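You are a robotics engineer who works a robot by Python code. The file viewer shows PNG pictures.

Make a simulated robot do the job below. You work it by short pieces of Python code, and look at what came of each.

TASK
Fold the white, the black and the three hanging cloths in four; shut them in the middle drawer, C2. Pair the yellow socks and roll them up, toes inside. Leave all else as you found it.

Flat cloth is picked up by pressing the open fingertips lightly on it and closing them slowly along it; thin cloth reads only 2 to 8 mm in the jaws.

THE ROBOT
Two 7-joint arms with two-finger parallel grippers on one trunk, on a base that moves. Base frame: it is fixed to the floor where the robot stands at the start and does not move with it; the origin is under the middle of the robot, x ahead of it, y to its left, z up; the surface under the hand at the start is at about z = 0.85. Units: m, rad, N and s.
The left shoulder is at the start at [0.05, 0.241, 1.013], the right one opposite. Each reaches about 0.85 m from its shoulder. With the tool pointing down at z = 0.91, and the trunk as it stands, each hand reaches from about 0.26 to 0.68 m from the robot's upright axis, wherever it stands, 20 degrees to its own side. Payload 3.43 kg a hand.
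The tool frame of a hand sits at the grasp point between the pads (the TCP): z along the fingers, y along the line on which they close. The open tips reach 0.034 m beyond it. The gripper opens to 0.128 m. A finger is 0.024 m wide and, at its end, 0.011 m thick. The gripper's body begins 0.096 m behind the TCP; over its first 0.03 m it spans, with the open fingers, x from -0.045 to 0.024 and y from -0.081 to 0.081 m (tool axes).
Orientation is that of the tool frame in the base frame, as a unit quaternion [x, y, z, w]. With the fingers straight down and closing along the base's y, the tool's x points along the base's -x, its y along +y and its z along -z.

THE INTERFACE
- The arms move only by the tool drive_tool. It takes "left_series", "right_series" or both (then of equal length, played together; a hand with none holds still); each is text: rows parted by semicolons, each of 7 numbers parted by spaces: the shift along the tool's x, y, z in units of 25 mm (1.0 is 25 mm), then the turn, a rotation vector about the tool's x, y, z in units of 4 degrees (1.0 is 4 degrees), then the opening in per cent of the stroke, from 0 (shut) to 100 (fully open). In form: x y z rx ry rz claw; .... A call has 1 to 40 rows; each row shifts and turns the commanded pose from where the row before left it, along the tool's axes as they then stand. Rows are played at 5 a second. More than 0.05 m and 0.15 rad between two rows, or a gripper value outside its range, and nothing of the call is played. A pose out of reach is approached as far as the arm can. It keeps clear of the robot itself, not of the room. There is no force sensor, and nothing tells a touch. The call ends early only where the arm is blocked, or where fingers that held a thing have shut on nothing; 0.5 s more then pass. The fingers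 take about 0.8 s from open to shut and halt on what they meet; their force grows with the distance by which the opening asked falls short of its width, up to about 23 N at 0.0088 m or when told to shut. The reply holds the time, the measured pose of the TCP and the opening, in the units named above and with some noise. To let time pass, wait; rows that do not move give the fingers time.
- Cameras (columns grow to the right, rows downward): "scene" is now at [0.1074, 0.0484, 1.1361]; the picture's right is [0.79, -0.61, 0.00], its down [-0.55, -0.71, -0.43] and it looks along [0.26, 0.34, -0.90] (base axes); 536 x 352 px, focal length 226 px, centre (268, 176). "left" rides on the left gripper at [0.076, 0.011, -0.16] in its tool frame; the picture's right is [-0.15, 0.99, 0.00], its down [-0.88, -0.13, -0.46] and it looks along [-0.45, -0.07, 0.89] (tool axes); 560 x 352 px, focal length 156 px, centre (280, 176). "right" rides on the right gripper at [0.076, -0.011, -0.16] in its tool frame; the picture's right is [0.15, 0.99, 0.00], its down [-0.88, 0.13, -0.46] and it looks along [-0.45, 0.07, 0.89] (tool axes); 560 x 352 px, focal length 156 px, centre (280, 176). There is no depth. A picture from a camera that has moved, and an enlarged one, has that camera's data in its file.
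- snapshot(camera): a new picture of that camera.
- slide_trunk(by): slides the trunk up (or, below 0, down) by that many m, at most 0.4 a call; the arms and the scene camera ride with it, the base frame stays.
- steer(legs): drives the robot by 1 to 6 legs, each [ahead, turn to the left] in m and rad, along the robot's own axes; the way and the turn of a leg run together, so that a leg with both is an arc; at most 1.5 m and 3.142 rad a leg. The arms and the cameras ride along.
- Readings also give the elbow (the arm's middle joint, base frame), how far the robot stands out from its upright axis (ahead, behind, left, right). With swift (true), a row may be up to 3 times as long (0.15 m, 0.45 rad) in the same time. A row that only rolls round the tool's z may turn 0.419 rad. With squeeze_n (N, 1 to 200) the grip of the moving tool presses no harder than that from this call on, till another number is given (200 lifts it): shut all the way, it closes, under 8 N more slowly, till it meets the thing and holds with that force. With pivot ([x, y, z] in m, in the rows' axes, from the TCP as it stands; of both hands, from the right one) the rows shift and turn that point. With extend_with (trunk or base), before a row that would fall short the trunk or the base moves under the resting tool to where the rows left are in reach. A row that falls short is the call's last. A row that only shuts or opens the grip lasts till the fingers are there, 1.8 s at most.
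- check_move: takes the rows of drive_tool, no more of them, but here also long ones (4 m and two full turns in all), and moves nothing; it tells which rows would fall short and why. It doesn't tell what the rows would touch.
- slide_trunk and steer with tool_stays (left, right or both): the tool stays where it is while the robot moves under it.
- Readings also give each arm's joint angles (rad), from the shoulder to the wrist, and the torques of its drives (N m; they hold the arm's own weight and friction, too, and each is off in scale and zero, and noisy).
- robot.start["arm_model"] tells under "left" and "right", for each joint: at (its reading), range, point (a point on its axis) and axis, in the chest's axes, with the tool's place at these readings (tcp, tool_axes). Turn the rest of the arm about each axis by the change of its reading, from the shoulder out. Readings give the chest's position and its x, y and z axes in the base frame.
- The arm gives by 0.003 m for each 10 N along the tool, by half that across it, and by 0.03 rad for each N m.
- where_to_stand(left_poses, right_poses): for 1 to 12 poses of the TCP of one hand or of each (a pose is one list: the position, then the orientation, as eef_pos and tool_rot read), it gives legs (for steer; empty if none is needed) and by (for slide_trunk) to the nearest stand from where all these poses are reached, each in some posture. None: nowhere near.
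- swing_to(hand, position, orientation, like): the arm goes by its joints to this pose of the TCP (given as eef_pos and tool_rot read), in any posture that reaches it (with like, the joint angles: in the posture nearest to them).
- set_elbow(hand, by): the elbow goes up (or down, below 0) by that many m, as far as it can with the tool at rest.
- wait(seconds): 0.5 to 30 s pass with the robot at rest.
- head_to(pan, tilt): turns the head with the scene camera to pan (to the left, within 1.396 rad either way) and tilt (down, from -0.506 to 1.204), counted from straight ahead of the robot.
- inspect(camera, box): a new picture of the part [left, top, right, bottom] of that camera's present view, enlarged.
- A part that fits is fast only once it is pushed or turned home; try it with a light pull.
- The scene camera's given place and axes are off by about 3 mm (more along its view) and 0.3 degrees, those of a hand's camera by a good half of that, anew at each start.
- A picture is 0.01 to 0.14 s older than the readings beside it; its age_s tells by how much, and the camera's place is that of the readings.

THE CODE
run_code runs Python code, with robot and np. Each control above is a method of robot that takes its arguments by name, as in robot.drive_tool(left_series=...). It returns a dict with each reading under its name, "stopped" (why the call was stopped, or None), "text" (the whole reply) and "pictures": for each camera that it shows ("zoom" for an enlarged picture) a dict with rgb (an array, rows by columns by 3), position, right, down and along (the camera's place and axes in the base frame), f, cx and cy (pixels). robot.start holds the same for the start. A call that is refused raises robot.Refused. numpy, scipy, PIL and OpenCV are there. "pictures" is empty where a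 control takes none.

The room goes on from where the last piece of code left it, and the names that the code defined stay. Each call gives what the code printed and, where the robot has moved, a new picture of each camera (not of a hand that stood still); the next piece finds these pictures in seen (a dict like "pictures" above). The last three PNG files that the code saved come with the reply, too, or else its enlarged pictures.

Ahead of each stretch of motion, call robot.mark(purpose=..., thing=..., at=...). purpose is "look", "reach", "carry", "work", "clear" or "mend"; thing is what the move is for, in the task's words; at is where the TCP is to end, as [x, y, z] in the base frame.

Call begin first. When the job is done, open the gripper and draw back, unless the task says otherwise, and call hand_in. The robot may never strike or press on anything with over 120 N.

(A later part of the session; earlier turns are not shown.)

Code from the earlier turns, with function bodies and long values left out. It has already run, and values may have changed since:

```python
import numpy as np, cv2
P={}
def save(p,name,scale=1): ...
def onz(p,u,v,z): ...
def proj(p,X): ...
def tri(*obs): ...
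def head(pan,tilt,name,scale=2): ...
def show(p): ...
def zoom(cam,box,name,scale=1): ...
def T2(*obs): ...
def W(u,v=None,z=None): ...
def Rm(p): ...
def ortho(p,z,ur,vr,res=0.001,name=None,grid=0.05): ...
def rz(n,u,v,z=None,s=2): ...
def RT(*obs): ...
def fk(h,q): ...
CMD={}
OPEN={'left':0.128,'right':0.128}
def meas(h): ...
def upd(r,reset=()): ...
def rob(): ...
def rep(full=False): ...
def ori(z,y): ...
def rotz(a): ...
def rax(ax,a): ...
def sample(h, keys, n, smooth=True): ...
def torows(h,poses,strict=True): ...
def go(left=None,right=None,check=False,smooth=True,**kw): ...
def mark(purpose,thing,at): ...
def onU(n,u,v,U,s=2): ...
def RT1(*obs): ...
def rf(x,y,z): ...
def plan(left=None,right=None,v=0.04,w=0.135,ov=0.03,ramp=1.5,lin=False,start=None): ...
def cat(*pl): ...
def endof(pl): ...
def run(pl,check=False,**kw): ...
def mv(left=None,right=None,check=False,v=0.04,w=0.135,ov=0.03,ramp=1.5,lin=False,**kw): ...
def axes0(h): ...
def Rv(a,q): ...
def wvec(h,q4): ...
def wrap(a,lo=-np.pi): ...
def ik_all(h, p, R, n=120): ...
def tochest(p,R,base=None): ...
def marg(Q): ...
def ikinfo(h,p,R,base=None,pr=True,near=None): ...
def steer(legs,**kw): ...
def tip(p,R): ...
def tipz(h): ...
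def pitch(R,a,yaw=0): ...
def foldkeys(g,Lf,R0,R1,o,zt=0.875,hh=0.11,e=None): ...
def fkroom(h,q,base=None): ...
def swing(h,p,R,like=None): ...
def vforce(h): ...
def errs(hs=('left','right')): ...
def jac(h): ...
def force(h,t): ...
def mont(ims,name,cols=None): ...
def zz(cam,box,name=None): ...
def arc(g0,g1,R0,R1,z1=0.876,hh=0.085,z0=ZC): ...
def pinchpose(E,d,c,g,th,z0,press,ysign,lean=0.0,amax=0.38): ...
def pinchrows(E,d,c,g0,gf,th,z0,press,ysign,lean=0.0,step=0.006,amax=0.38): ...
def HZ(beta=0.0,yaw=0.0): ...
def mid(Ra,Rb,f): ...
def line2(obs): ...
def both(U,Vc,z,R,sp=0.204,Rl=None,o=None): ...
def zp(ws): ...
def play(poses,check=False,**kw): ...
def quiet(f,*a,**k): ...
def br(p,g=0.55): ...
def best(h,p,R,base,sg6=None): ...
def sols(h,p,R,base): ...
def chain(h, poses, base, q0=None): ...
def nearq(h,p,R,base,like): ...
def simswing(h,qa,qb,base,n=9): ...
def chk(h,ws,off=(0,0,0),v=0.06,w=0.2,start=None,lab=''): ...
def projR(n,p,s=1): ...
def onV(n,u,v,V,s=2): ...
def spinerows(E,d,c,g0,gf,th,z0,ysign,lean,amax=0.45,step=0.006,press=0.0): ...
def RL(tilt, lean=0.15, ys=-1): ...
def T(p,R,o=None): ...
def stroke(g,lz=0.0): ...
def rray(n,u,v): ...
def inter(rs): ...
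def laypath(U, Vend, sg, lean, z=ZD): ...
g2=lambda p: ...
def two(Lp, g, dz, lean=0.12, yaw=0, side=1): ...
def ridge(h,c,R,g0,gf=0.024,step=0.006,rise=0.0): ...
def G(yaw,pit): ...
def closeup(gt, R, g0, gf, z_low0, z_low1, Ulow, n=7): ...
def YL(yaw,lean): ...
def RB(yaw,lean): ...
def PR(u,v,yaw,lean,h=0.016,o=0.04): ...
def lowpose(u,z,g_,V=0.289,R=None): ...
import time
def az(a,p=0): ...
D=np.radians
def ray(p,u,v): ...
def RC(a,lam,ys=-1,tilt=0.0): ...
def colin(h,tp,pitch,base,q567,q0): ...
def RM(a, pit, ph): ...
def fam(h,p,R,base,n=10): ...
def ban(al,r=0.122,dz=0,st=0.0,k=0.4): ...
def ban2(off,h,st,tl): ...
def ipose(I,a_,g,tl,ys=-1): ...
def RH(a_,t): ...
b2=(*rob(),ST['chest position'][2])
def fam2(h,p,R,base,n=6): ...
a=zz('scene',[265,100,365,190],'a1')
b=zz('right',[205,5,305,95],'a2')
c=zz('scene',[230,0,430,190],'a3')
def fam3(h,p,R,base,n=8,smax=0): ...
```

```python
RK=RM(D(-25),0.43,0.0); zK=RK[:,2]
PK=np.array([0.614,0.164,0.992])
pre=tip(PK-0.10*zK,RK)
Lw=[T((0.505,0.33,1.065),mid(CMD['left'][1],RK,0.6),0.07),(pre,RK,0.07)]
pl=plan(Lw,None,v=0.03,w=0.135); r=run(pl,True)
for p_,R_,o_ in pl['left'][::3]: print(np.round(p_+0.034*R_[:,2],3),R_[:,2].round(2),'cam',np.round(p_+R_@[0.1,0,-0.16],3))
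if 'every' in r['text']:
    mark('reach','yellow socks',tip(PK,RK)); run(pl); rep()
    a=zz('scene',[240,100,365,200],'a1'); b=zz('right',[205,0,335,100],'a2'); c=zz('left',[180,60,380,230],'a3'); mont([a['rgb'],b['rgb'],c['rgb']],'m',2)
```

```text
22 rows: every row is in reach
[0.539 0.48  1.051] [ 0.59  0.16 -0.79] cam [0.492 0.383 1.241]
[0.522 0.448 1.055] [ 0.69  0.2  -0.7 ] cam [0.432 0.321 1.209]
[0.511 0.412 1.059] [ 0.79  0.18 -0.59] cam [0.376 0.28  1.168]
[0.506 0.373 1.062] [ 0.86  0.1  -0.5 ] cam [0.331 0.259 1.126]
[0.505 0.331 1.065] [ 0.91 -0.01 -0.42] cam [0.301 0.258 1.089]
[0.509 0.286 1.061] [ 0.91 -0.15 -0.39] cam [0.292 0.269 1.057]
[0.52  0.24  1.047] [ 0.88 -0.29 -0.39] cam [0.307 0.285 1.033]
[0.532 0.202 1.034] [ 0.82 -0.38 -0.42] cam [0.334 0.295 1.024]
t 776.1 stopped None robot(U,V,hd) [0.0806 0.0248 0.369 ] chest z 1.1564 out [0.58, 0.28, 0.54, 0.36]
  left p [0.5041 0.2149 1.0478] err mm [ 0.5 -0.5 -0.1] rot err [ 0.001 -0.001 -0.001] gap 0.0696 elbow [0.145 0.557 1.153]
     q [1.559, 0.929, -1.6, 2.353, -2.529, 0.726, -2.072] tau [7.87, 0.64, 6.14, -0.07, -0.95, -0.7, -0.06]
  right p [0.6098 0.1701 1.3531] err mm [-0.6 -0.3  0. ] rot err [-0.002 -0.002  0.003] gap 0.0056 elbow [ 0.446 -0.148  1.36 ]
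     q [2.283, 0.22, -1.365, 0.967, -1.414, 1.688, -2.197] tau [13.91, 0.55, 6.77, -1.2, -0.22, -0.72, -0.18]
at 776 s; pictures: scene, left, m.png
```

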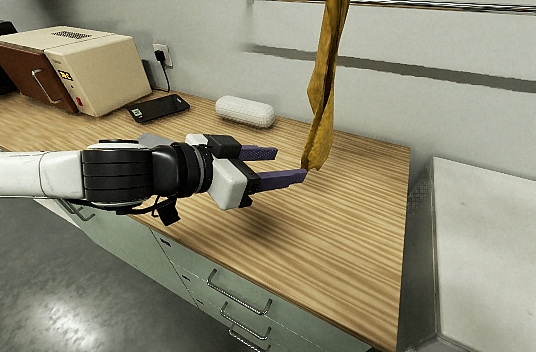

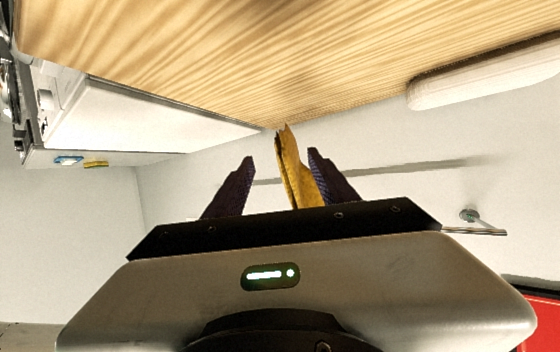

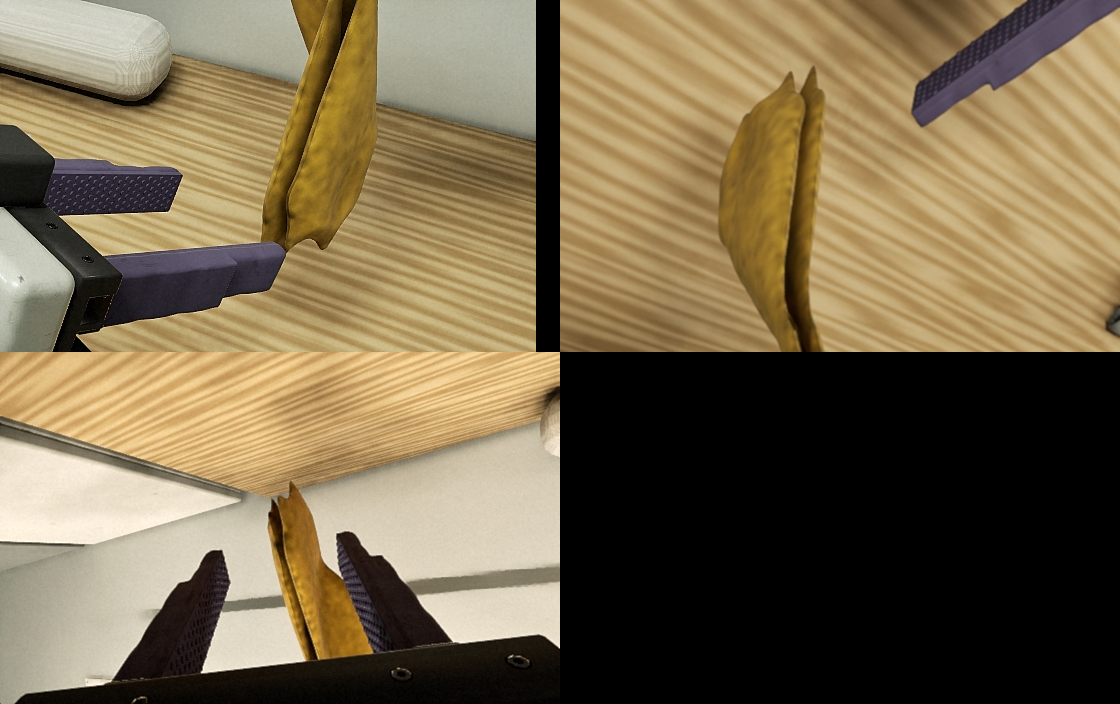

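```python
for n_,obs in (('tip1',[('a3',291,130,1),('a2',252,66,1)]),('tip2',[('a3',273,146,1),('a2',231,72,1)]),('mid2',[('a1',325,249,1),('a2',187,114,1)]),('mid2b',[('a1',325,249,1),('a3',269,160,1)]),('corner2',[('a1',289,192,1),('a2',241,97,1)]),('heelc2',[('a1',357,200,1),('a2',160,180,1)])):
    X,e_=RT1(*obs); print(n_,X.round(4),e_,'rel. to final tips (x down,y,z in)',np.round(RK.T@(X-PK),4))
```

```text
tip1 [0.5724 0.193  0.9728] [0.0052 0.0052] rel. to final tips (x down,y,z in) [ 0.0383  0.0087 -0.0374]
tip2 [0.5772 0.1773 0.9808] [0.0017 0.0017] rel. to final tips (x down,y,z in) [ 0.0264 -0.0035 -0.0308]
mid2 [0.6087 0.1556 0.9724] [0.0029 0.0029] rel. to final tips (x down,y,z in) [ 0.0184 -0.0098  0.007 ]
mid2b [0.6047 0.1545 0.9809] [0.005 0.005] rel. to final tips (x down,y,z in) [ 0.0119 -0.0126  0.0006]
corner2 [0.5729 0.1729 1.0353] [0.0006 0.0006] rel. to final tips (x down,y,z in) [-0.0223 -0.0094 -0.0553]
heelc2 [0.6449 0.1474 0.9889] [0.0021 0.0021] rel. to final tips (x down,y,z in) [-0.0118 -0.002   0.0331]
at 776 s; pictures: none, as the robot has not moved
```

```python
PK=PK+0.008*zK+0.001*RK[:,0]
pl=plan([T(PK-0.03*zK,RK,0.065),T(PK,RK,0.05)],None,v=0.02); r=run(pl,True)
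if 'every' in r['text']:
    mark('reach','yellow socks',tip(PK,RK)); run(pl)
    a=zz('scene',[265,110,365,200],'a1'); b=zz('right',[205,0,335,100],'a2'); c=zz('left',[200,90,360,220],'a3'); mont([a['rgb'],b['rgb'],c['rgb']],'m',2)
```

```text
7 rows: every row is in reach
at 778 s; pictures: scene, left, m.png
```

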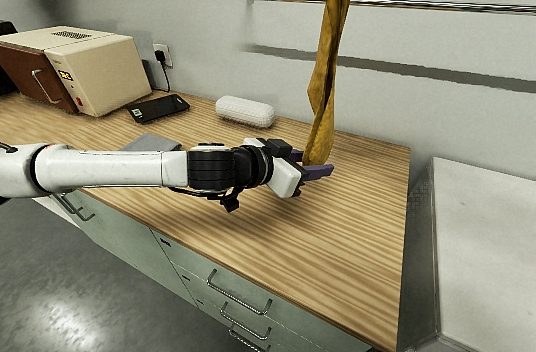

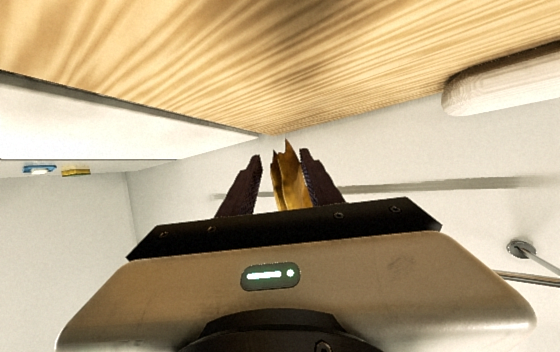

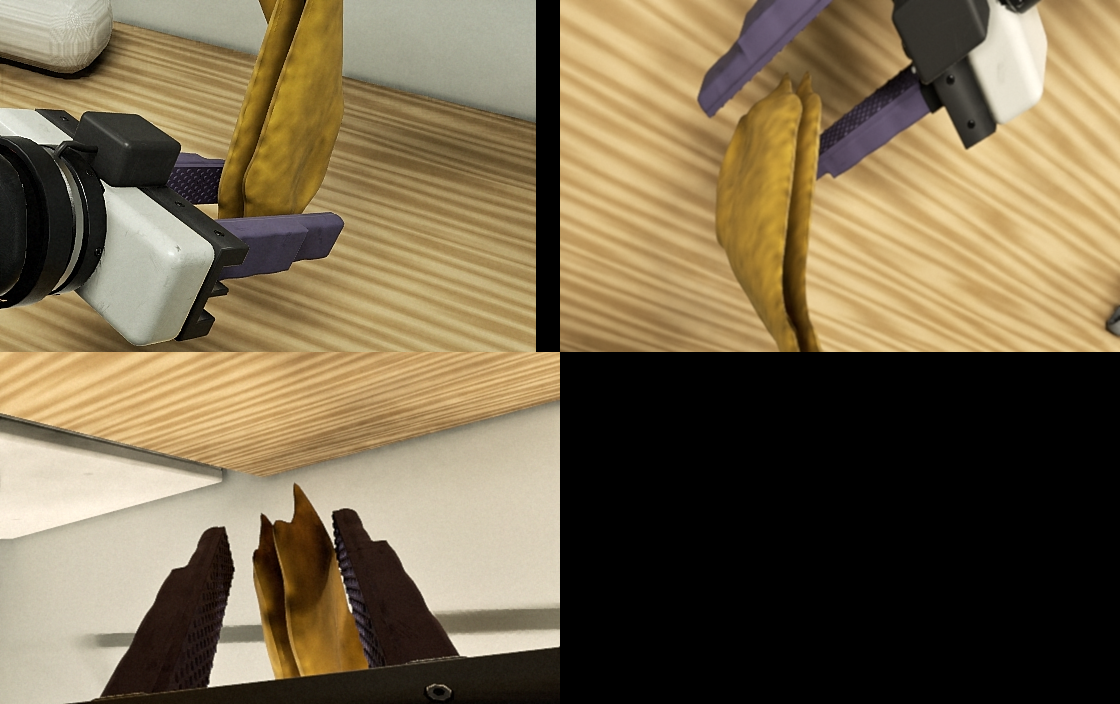

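```python
mark('work','yellow socks',tip(PK,RK))
run({'left':[(tip(PK,RK),RK,o) for o in (0.035,0.02,0.008,0.0)]}); OPEN['left']=0.0; rep()
a=zz('scene',[265,110,365,200],'a1'); b=zz('right',[205,0,335,100],'a2'); c=zz('left',[220,110,340,210],'a3'); mont([a['rgb'],b['rgb'],c['rgb']],'m',2)
```

```text
t 779.8 stopped None robot(U,V,hd) [0.0806 0.0248 0.369 ] chest z 1.1564 out [0.58, 0.28, 0.46, 0.36]
  left p [0.5928 0.1742 1.0012] err mm [ 0.6  0.1 -0.7] rot err [ 0.001  0.002 -0.002] gap 0.0042 elbow [0.227 0.511 1.121]
     q [1.438, 0.62, -1.609, 2.007, -2.649, 0.679, -2.059] tau [10.5, 0.29, 7.11, 0.8, -0.86, -0.6, -0.04]
  right p [0.6098 0.1701 1.3531] err mm [-0.6 -0.3  0. ] rot err [-0.002 -0.002  0.003] gap 0.0056 elbow [ 0.446 -0.148  1.36 ]
     q [2.281, 0.22, -1.365, 0.967, -1.414, 1.688, -2.197] tau [14.01, 0.12, 6.92, -0.87, -0.34, -0.64, -0.18]
at 780 s; pictures: scene, left, m.png
```

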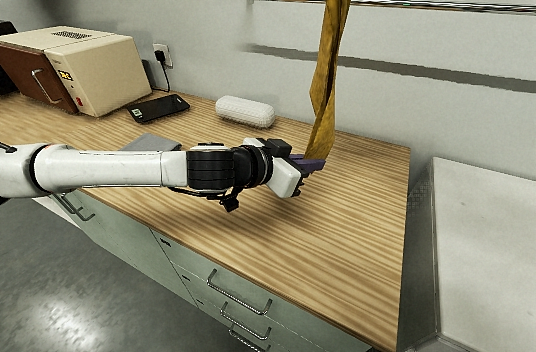

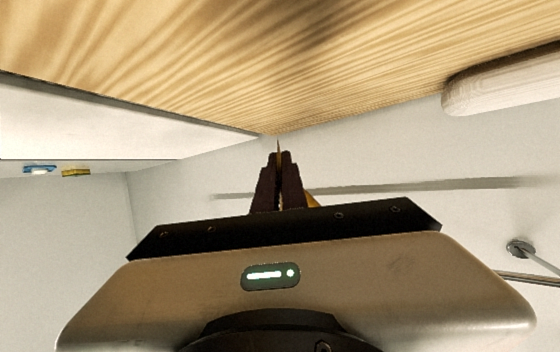

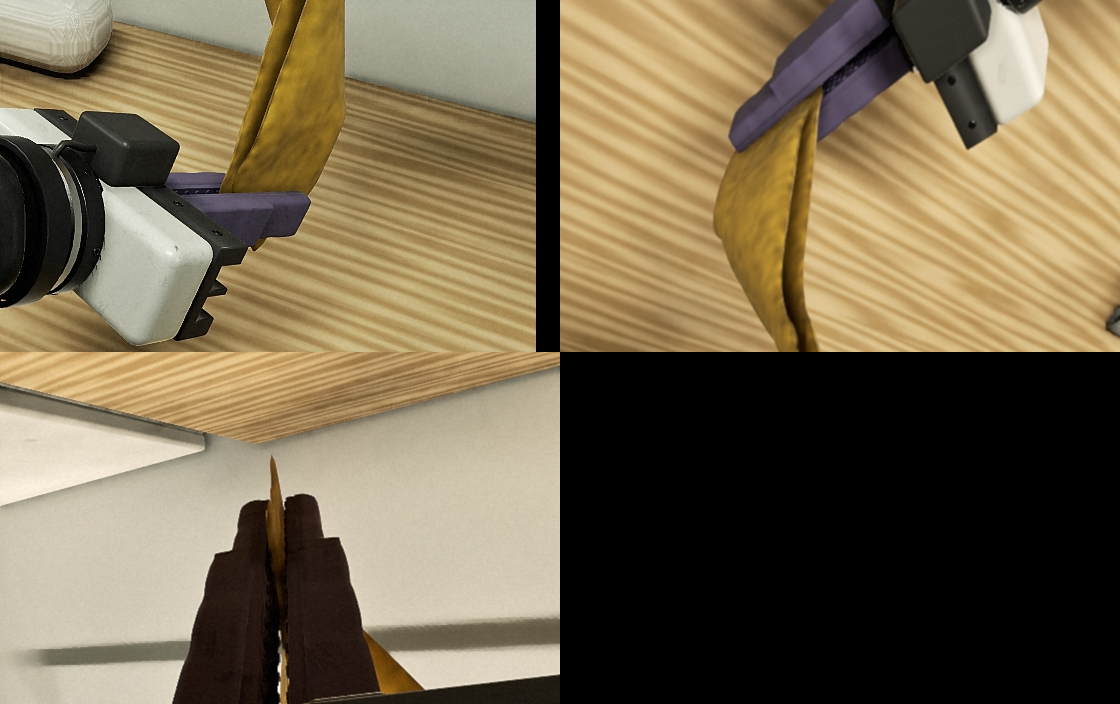

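```python
q,p,R,pts,e_=colin('left',np.array((0.60,0.20,1.0)),0.33,b2,[0,0,0],np.array([1.4,0.9,-1.7,1.9])); print(q.round(2),np.degrees(np.arctan2(R[1,2],R[0,2])))
Ac=np.arctan2(R[1,2],R[0,2])
def test(path,lab):
    r=robot.check_move(left_series=torows('left',path,False)); print(lab,len(path),r['text'][:420])
PM=np.array((0.60,0.20,1.0))
for dA in (0,0.08,-0.08):
    path=[]
    for i in range(1,37):
        f=min(i/8,1); R=RM(D(-25)*(1-f)+(Ac+dA)*f,0.43*(1-f)+0.33*f,i*D(14)); path.append(T(PK*(1-f)+PM*f,R,0))
    test(path,'dA %.2f'%dA)
```

```text
[ 1.73  0.78 -1.99  1.9   0.    0.    0.  ] -41.49512780070291
dA 0.00 36 every row is in reach
dA 0.08 36 left hand would fall short: row 29, 30, 31, 32, 33, 34, 35, 36 (row 29: the arm would meet the robot's body; short by 0.0 m and 0.192 rad; another posture of the arm reaches the last pose; with extend_with the robot looks for a place from which the rows are in reach)
dA -0.08 36 every row is in reach
at 780 s; pictures: scene
```

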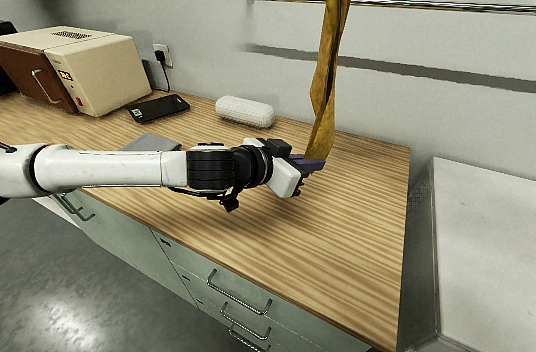

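```python
AW=D(-43); PW=0.33
def wraplen(P2,gap):
    a=0.0165+gap/2+0.002; b=0.014; t=0.005
    C=[(0.012,0),(b,a),(-b,a),(-b,-a),(b,-a),(b+t,a+t),(-b-t,a+t),(-b-t,-a-t),(b+t,-a-t),(b+2*t,a+2*t),(-b-2*t,a+2*t)]
    return np.array(C)
def rho_for(th,L,gap):
    C=wraplen(None,gap); dirs=np.unwrap([np.arctan2(*(C[i+1]-C[i])[::-1]) for i in range(len(C)-1)])
    cum=np.r_[0,np.cumsum(np.linalg.norm(np.diff(C,axis=0),axis=1))]
    from scipy.optimize import brentq
    def f(r):
        Pp=r*np.array([np.cos(th),np.sin(th)]); k=0
        while k<len(dirs):
            v=Pp-C[k]; ang=np.arctan2(v[1],v[0]); ang+=2*np.pi*np.round((th-ang)/(2*np.pi))
            if ang>dirs[k]: k+=1
            else: break
        return cum[k]+np.linalg.norm(Pp-C[k])-L
    return brentq(f,0.04,0.5)
print([(t_,round(rho_for(D(t_),0.30,0.008),3)) for t_ in range(0,600,60)])
def frame(A,pit):
    z=az(A,pit); rt=az(A-np.pi/2); up=np.cross(rt,z); return z,rt,up
def wind(ph,e,L,zp,gap,eh,PMx=None,A=None,pit=None,rho=None):
    PMx=PM if PMx is None else PMx; A=AW if A is None else A; pit=PW if pit is None else pit
    z,rt,up=frame(A,pit)
    if rho is None: rho=rho_for(ph+np.pi/2-e,np.sqrt(L**2-(zp+0.065)**2),max(gap,0.004))
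    ht=PMx+zp*z+rho*(np.cos(e)*rt+np.sin(e)*up)
    zh=-(np.cos(eh)*rt+np.sin(eh)*up); xh=-z; Rh=np.stack([xh,np.cross(zh,xh),zh],1)
    return T(PMx,RM(A,pit,ph),gap),T(ht,Rh,0)
z,rt,up=frame(D(-25),0.43); v=tipz('right')-PK; print('now: zp %.3f rho %.3f e %.0f'%(v@z,np.hypot(v@rt,v@up),np.degrees(np.arctan2(v@up,v@rt))))
print(CMD['right'][1].round(2)); print(wind(0,D(90),0.3,-0.1,0,D(55))[1][1].round(2))
```

```text
[(0, 0.312), (60, 0.306), (120, 0.289), (180, 0.262), (240, 0.236), (300, 0.216), (360, 0.189), (420, 0.162), (480, 0.137), (540, 0.103)]
now: zp -0.147 rho 0.305 e 94
[[-0.85 -0.34  0.4 ]
 [-0.17  0.9   0.4 ]
 [-0.49  0.27 -0.83]]
[[-0.69  0.69  0.2 ]
 [ 0.65  0.47  0.6 ]
 [ 0.32  0.54 -0.77]]
at 780 s; pictures: none, as the robot has not moved
```

```python
sm=lambda f: f*f*(3-2*f)
R0h=CMD['right'][1]; rowsL=[]; rowsR=[]; N=18
for i in range(1,N+1):
    f=i/N; s=sm(f)
    l,r_=wind(D(110)*(0.5*f+0.5*s),D(94)+(D(50)-D(94))*s,0.304-0.01*min(1,f*3),-0.147+(0.147-0.05)*s,0.0,D(58),PK*(1-s)+PM*s,D(-25)*(1-s)+AW*s,0.43*(1-s)+PW*s)
    Rh=mid(R0h,wind(0,D(50),0.3,-0.05,0,D(58))[1][1],s); ht=r_[0]+0.034*r_[1][:,2]
    rowsL.append(l); rowsR.append(T(ht,Rh,0))
print(np.round([x[0]+0.034*x[1][:,2] for x in rowsR[::3]+rowsR[-1:]],3))
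pl={'left':rowsL,'right':rowsR}; r=run(pl,True)
if 'every' in r['text']:
    mark('work','yellow socks',rowsL[-1][0]); run(pl); rep()
    a=zz('scene',[240,70,440,220],'a1'); save(a,'m',2); b=zz('right',[160,20,400,200],'a2'); save(b,'m2',2)
```

```text
[[0.622 0.182 1.324]
 [0.613 0.159 1.318]
 [0.591 0.123 1.305]
 [0.558 0.087 1.282]
 [0.523 0.065 1.249]
 [0.5   0.059 1.22 ]
 [0.496 0.06  1.212]]
18 rows: every row is in reach
t 784.4 stopped None robot(U,V,hd) [0.0806 0.0248 0.369 ] chest z 1.1561 out [0.56, 0.28, 0.52, 0.55]
  left p [0.5771 0.2221 1.011 ] err mm [ 0.7  0.2 -0. ] rot err [ 0.001 -0.006 -0.001] gap 0.0042 elbow [0.164 0.542 1.087]
     q [1.243, 0.827, -1.382, 1.873, -1.539, 0.351, -1.499] tau [10.21, 1.68, 7.3, 1.37, 0.24, -1.29, -0.02]
  right p [0.49   0.0394 1.2392] err mm [-0.6 -0.7  0. ] rot err [-0.001  0.005  0.008] gap 0.0054 elbow [ 0.451 -0.352  1.27 ]
     q [2.159, 0.946, -1.288, 1.958, -1.068, 1.473, -0.721] tau [10.18, -5.3, 7.71, -2.84, -0.22, -0.68, -0.02]
at 785 s; pictures: scene, right, left, m.png, m2.png
```

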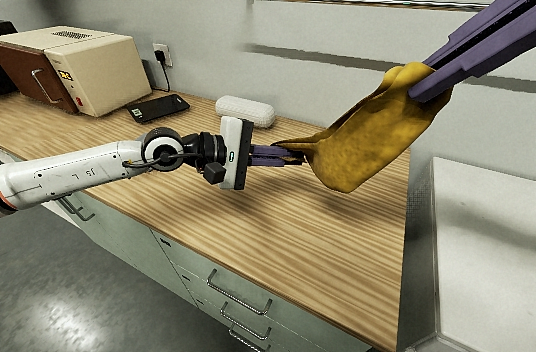

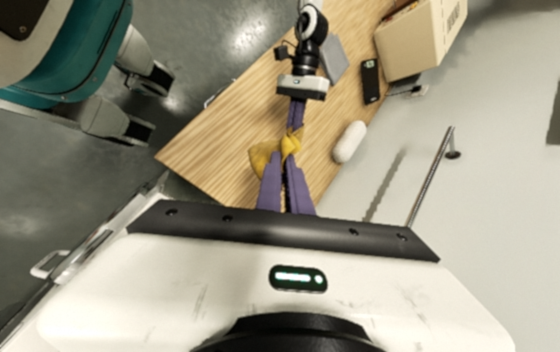

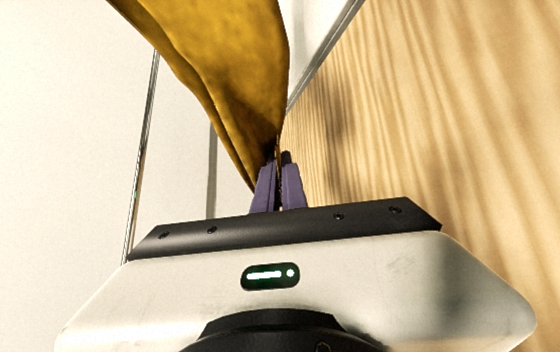

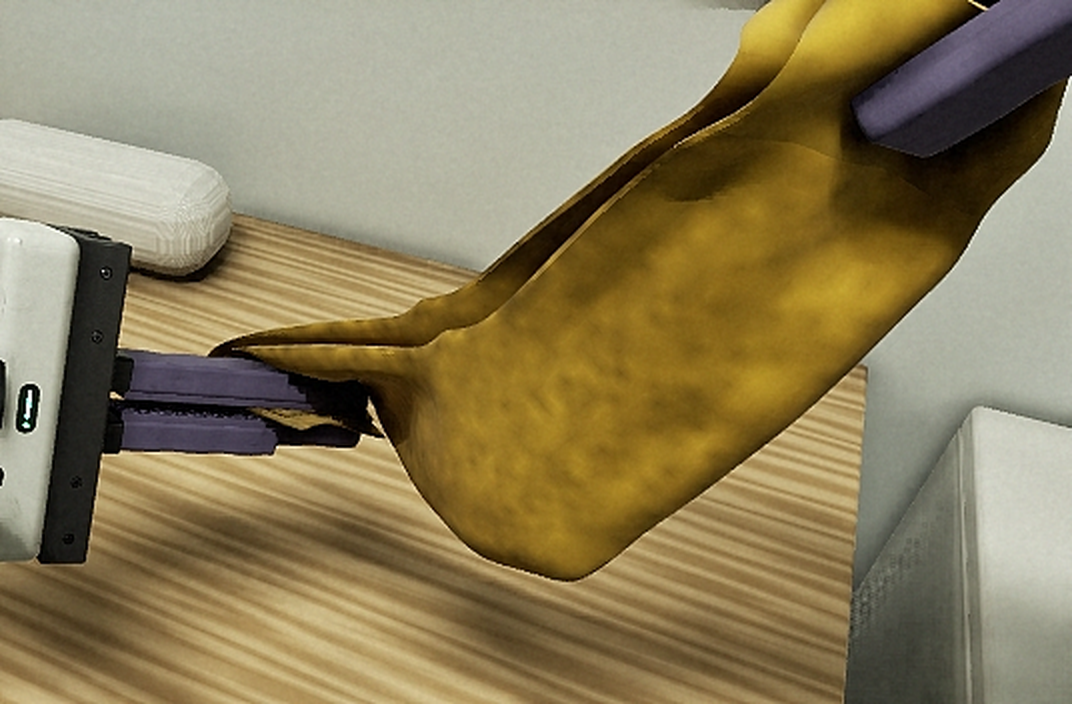

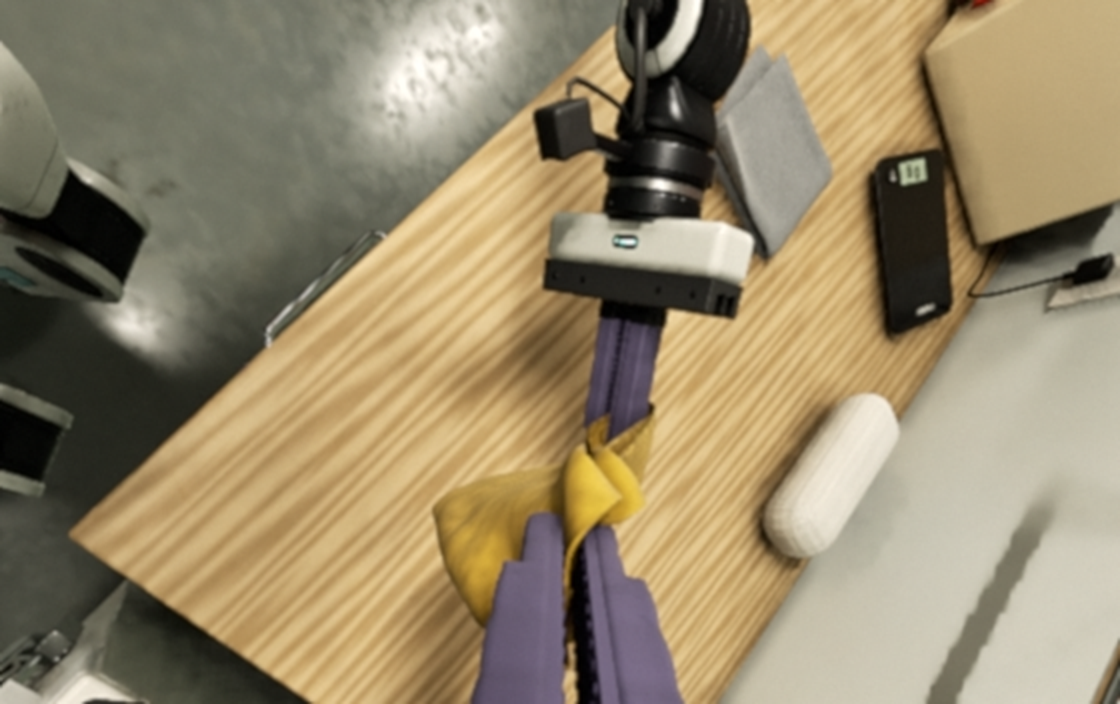

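```python
a=zz('scene',[255,120,355,195],'a1'); b=zz('right',[245,105,325,175],'a2'); c=zz('left',[130,20,330,210],'a3'); mont([a['rgb'],b['rgb'],c['rgb']],'m',2)
for n_ in ('a1','a2','a3'):
    print(n_,[projR(n_,PM+t_*az(AW,PW)).tolist() for t_ in (0,-0.042,-0.065,-0.118)])
```

```text
a1 [[237.6, 173.9], [160.4, 169.0], [115.4, 166.1], [3.4, 158.9]]
a2 [[307.3, 200.2], [320.1, 129.2], [327.5, 87.7], [346.0, -15.7]]
a3 [[373.0, 260.3], [373.1, 286.8], [373.2, 306.9], [373.5, 384.3]]
at 787 s; pictures: m.png
```

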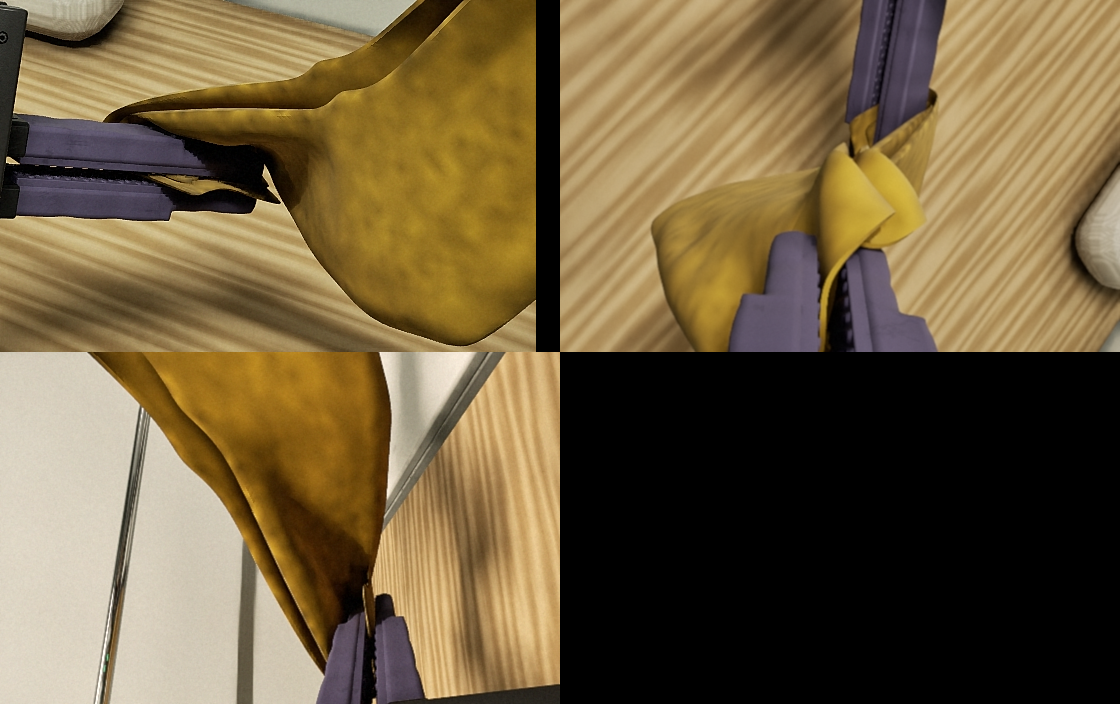

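```python
z,rt,up=frame(AW,PW)
def mf(X): v=np.array(X)-PM; return np.round([v@z,v@rt,v@up],3)
for n_,obs in (('instep',[('a1',335,95,1),('a3',215,92,1)]),('instep2',[('a1',318,62,1),('a3',190,108,1)]),('heel',[('a1',465,345,1),('a2',92,228,1)])):
    X,e_=RT1(*obs); print(n_,X.round(3),e_,'z,right,up',mf(X))
print('holder',mf(tipz('right')))
```

```text
instep [0.539 0.149 1.096] [0.0002 0.0002] z,right,up [-0.041  0.079  0.087]
instep2 [0.542 0.158 1.105] [0.0002 0.0002] z,right,up [-0.047  0.07   0.095]
heel [0.504 0.083 1.034] [0.0014 0.0014] z,right,up [-0.002  0.151  0.035]
holder [-0.05   0.175  0.207]
at 787 s; pictures: none, as the robot has not moved
```

```python
WS=dict(ph=110,e=50,L=0.294,zp=-0.05,gap=0.0,eh=58)
def stage(N,go=True,**kw):
    global WS
    W1=dict(WS); W1.update(kw); L_=[];R_=[]
    for i in range(1,N+1):
        f=i/N; s=0.6*f+0.4*sm(f); c={k:WS[k]+(W1[k]-WS[k])*s for k in WS}
        g=W1['gap'] if f>0.6 else WS['gap']
        l,r_=wind(D(c['ph']),D(c['e']),c['L'],c['zp'],c['gap'],D(c['eh'])); L_.append((l[0],l[1],g)); R_.append(r_)
    pl={'left':L_,'right':R_}; r=run(pl,True); print('holder end',mf(R_[-1][0]+0.034*R_[-1][1][:,2]))
    if go and 'every' in r['text']:
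        mark('work','yellow socks',L_[-1][0]); r=run(pl); WS=W1; rep()
def look():
    a=zz('scene',[245,105,385,215],'a1'); save(a,'m',2); b=zz('right',[205,50,365,190],'a2'); c=zz('left',[160,60,400,220],'a3'); mont([b['rgb'],c['rgb']],'m2',2)
stage(17,ph=225,e=42,zp=-0.065,eh=55); look()
```

```text
17 rows: every row is in reach
holder end [-0.065  0.166  0.15 ]
t 790.3 stopped None robot(U,V,hd) [0.0806 0.0248 0.369 ] chest z 1.1557 out [0.56, 0.28, 0.52, 0.55]
  left p [0.5768 0.2218 1.0108] err mm [ 0.4 -0.1 -0.2] rot err [ 0.006 -0.001 -0.003] gap 0.0042 elbow [0.166 0.543 1.099]
     q [1.306, 0.833, -1.456, 1.873, -1.503, 0.319, 0.503] tau [10.48, 1.64, 7.03, 1.21, 0.03, -1.35, 0.01]
  right p [0.4702 0.0664 1.1897] err mm [-0.2 -0.6  0.8] rot err [0.002 0.001 0.005] gap 0.0054 elbow [ 0.454 -0.354  1.261]
     q [2.121, 0.958, -1.347, 2.168, -1.203, 1.295, -0.567] tau [9.07, -3.45, 8.2, -3.13, -0.22, -0.75, -0.08]
at 791 s; pictures: scene, right, left, m.png, m2.png
```

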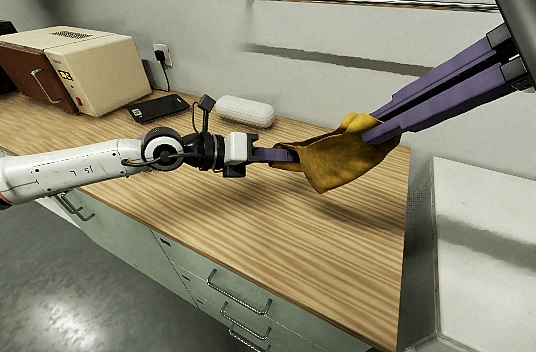

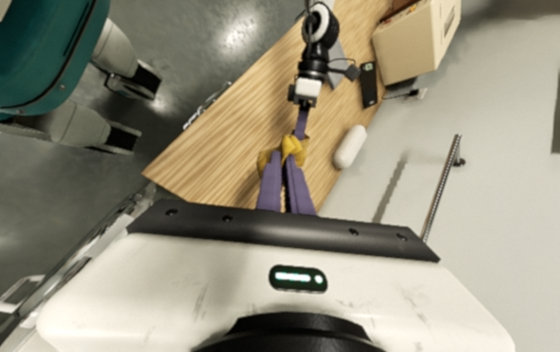

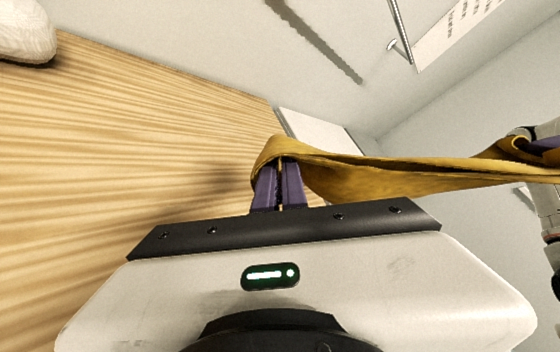

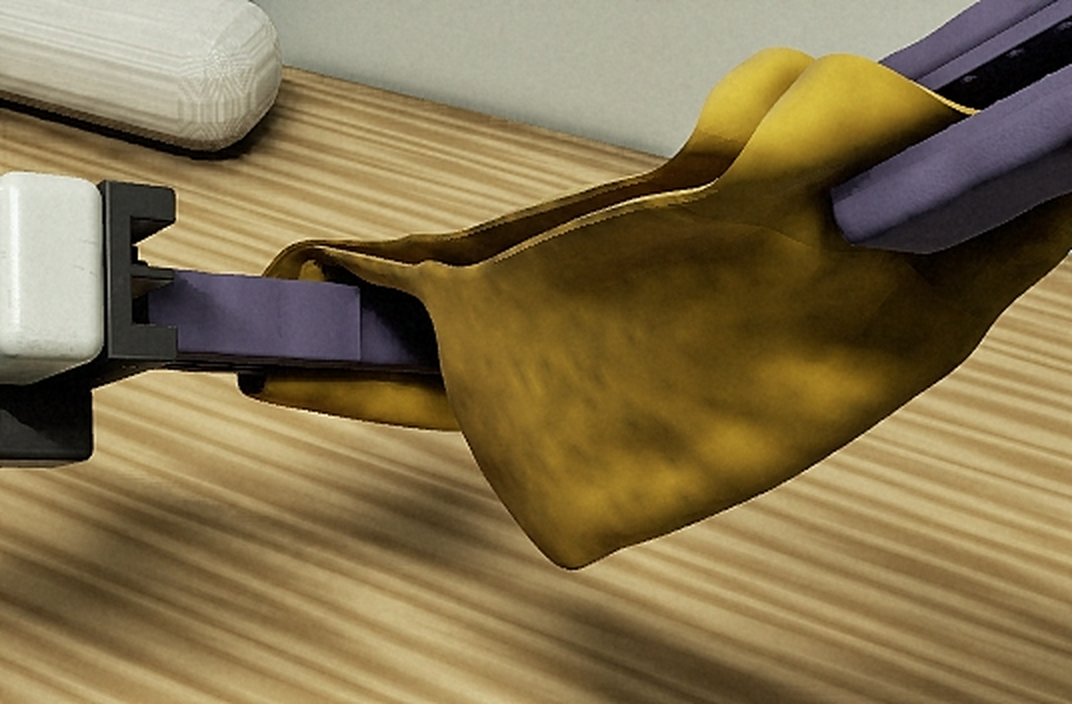

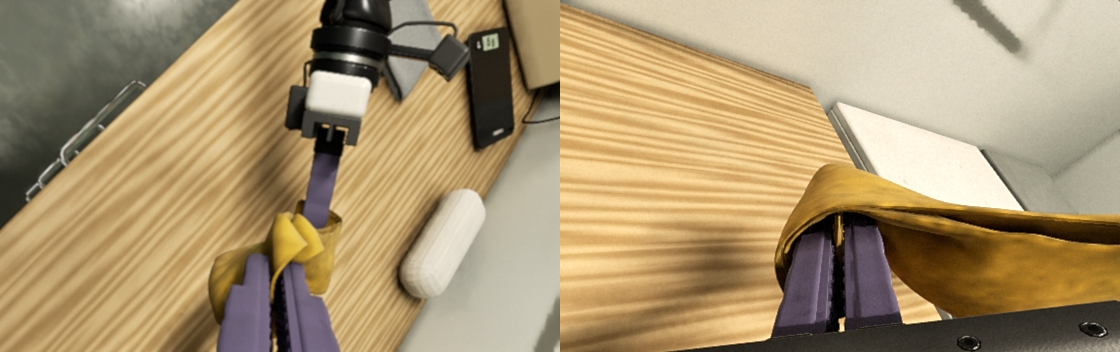

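```python
for PMx,pit in (((0.60,0.2,0.98),0.6),((0.60,0.2,0.98),0.7),((0.58,0.2,0.95),0.7),((0.58,0.2,0.93),0.75)):
    q,p,R,pts,e_=colin('left',np.array(PMx),pit,b2,[0,0,0],np.array([1.9,0.6,-2.2,1.9])); Ac=np.arctan2(R[1,2],R[0,2]); print(PMx,pit,q.round(2),round(np.degrees(Ac)),round(e_,3))
for PMx,pit,A1 in (((0.58,0.2,0.96),0.7,-43),((0.58,0.2,0.96),0.7,-55),((0.58,0.2,0.95),0.6,-43),((0.58,0.2,0.95),0.6,-52)):
    path=[]
    for i in range(1,27):
        f=min(i/6,1); R=RM(AW*(1-f)+D(A1)*f,PW*(1-f)+pit*f,D(225)+i*D(12)); path.append(T(PM*(1-f)+np.array(PMx)*f,R,0))
    test(path,str((PMx,pit,A1)))
```

```text
(0.6, 0.2, 0.98) 0.6 [ 2.14  0.5  -2.39  1.88  0.    0.    0.  ] -39 0.0
(0.6, 0.2, 0.98) 0.7 [ 2.28  0.34 -2.51  1.88  0.    0.    0.  ] -35 0.0
(0.58, 0.2, 0.95) 0.7 [ 2.19  0.42 -2.48  1.91  0.    0.    0.  ] -39 0.0
(0.58, 0.2, 0.93) 0.75 [ 2.18  0.36 -2.51  1.88  0.    0.    0.  ] -39 0.0
((0.58, 0.2, 0.96), 0.7, -43) 26 left hand would fall short: row 21, 22, 23, 24, 25, 26 (row 21: joint 3, 7 at its end (1 is at the shoulder); short by 0.002 m and 0.209 rad; another posture of the arm reaches the last pose; with extend_with the robot looks for a place from which the rows are in reach)
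((0.58, 0.2, 0.96), 0.7, -55) 26 left hand would fall short: row 20, 21, 22, 23, 24, 25, 26 (row 20: joint 3, 7 at its end (1 is at the shoulder); short by 0.003 m and 0.209 rad; another posture of the arm reaches the last pose; with extend_with the robot looks for a place from which the rows are in reach)
((0.58, 0.2, 0.95), 0.6, -43) 26 left hand would fall short: row 24 (row 24: joint 3, 7 at its end (1 is at the shoulder); short by 0.002 m and 0.052 rad; another posture of the arm reaches the last pose; with extend_with the robot looks for a place from which the rows are in reach)
((0.58, 0.2, 0.95), 0.6, -52) 26 left hand would fall short: row 21, 22, 23, 24, 25, 26 (row 21: joint 3, 7 at its end (1 is at the shoulder); short by 0.002 m and 0.052 rad; another posture of the arm reaches the last pose; with extend_with the robot looks for a place from which the rows are in reach)
at 791 s; pictures: scene
```

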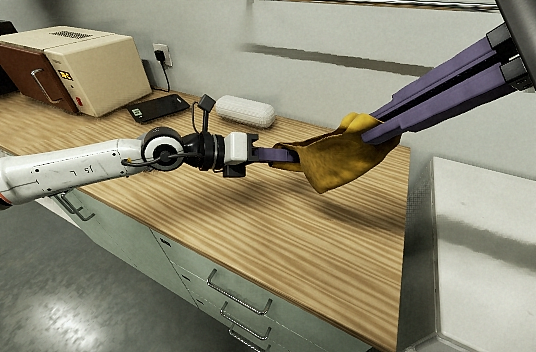

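```python
WS.update(pu=PM[0],pv=PM[1],pz=PM[2],A=-43,pit=PW)
def stage(N,go=True,gf=0.6,**kw):
    global WS,PM,AW,PW,z,rt,up
    W1=dict(WS); W1.update(kw); L_=[];R_=[]
    for i in range(1,N+1):
        f=i/N; s=0.6*f+0.4*sm(f); c={k:WS[k]+(W1[k]-WS[k])*s for k in WS}
        g=W1['gap'] if f>gf else WS['gap']
        l,r_=wind(D(c['ph']),D(c['e']),c['L'],c['zp'],c['gap'],D(c['eh']),np.array([c['pu'],c['pv'],c['pz']]),D(c['A']),c['pit']); L_.append((l[0],l[1],g)); R_.append(r_)
    pl={'left':L_,'right':R_}; r=run(pl,True); print('holder end',np.round(R_[-1][0]+0.034*R_[-1][1][:,2],3))
    if go and 'every' in r['text']:
        mark('work','yellow socks',L_[-1][0]); r=run(pl); WS=W1; rep()
        PM=np.array([WS['pu'],WS['pv'],WS['pz']]); AW=D(WS['A']); PW=WS['pit']; z,rt,up=frame(AW,PW); print('holder',mf(tipz('right')))
def look():
    u,v=projR('s_',PM-0.02*z) if 's_' in P else (310,165)
    a=zz('scene',[u-70,v-55,u+70,v+55],'a1'); save(a,'m',2); b=zz('right',[205,50,365,190],'a2'); c=zz('left',[160,60,400,220],'a3'); mont([b['rgb'],c['rgb']],'m2',2)
P['s_']=robot.snapshot(camera='scene')['pictures']['scene']
stage(12,ph=262,e=62,zp=-0.075,eh=62,pu=0.585,pv=0.2,pz=0.965,A=-42,pit=0.68,L=0.296); look()
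```

```text
12 rows: every row is in reach
holder end [0.563 0.081 1.163]
t 793.8 stopped None robot(U,V,hd) [0.0806 0.0248 0.369 ] chest z 1.1564 out [0.56, 0.28, 0.49, 0.56]
  left p [0.5661 0.2177 0.9862] err mm [ 0.8  0.1 -0.2] rot err [-0.    -0.002 -0.004] gap 0.0042 elbow [0.198 0.532 1.14 ]
     q [1.501, 0.738, -1.555, 1.862, -1.655, 0.665, 1.464] tau [10.08, 0.68, 7.16, 0.11, -0.15, -1.07, -0.04]
  right p [0.5654 0.0566 1.1871] err mm [-1.2  0.4  0.7] rot err [-0.002 -0.001  0.   ] gap 0.0052 elbow [ 0.47  -0.353  1.214]
     q [1.855, 0.988, -1.316, 1.726, -0.934, 1.306, -1.009] tau [12.33, -3.91, 9.85, -0.48, 0.32, -1.0, -0.06]
holder [-0.076  0.104  0.194]
at 794 s; pictures: scene, right, left, m.png, m2.png
```

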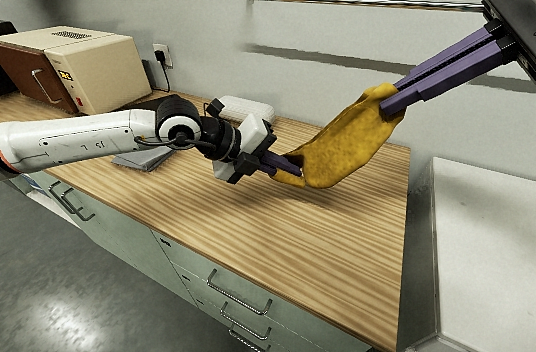

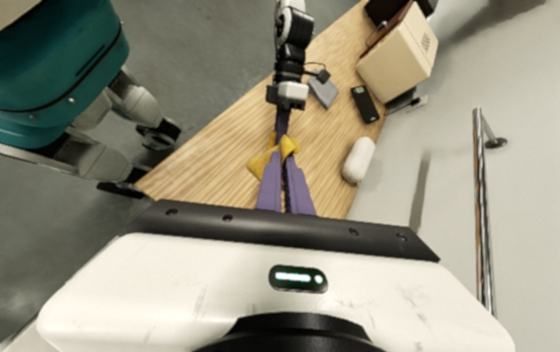

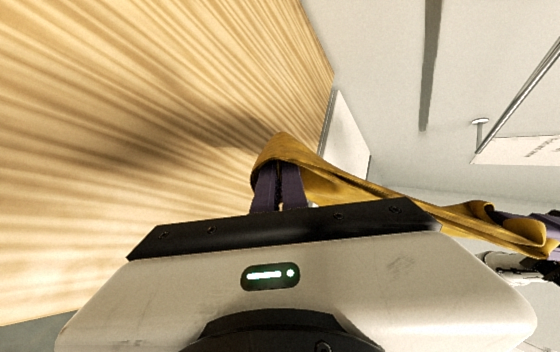

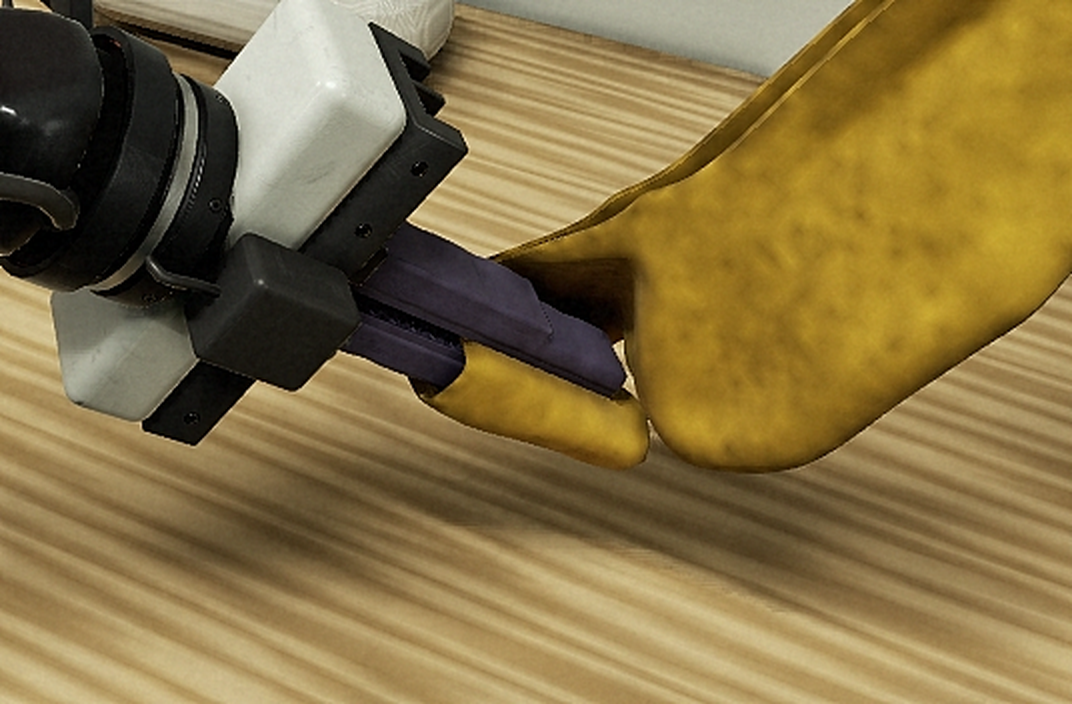

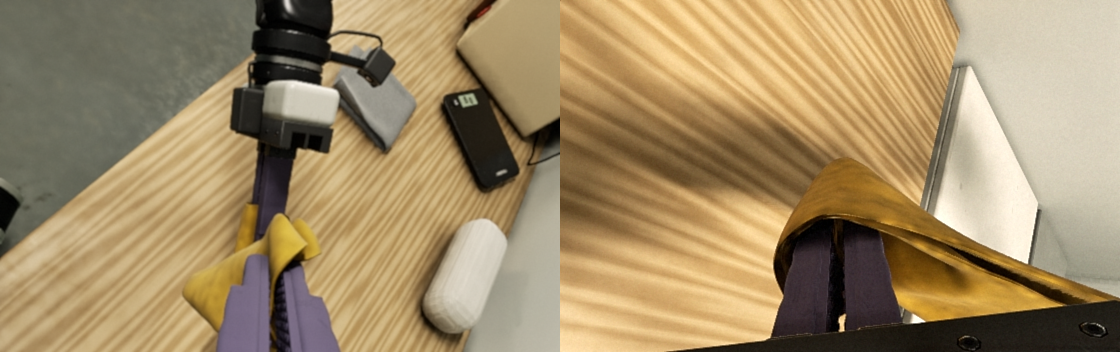

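```python
stage(11,gf=0.25,ph=332,e=55,zp=-0.07,eh=58,gap=0.010,L=0.298); look()
```

```text
11 rows: every row is in reach
holder end [0.544 0.097 1.124]
t 796.9 stopped None robot(U,V,hd) [0.0806 0.0248 0.369 ] chest z 1.156 out [0.55, 0.28, 0.5, 0.57]
  left p [0.5659 0.2177 0.9858] err mm [ 0.5  0.  -0.6] rot err [-0.002  0.004 -0.001] gap 0.01 elbow [0.198 0.532 1.132]
     q [1.468, 0.737, -1.511, 1.862, -1.672, 0.695, 2.69] tau [10.39, 0.69, 7.58, 0.3, -0.06, -1.22, -0.05]
  right p [0.5451 0.0713 1.1473] err mm [-0.7 -0.4  0.9] rot err [0.004 0.003 0.006] gap 0.0052 elbow [ 0.46  -0.371  1.199]
     q [1.805, 1.065, -1.37, 1.932, -1.021, 1.098, -0.942] tau [11.36, -3.17, 10.12, -0.63, 0.26, -0.89, -0.04]
holder [-0.071  0.104  0.148]
at 797 s; pictures: scene, right, left, m.png, m2.png
```

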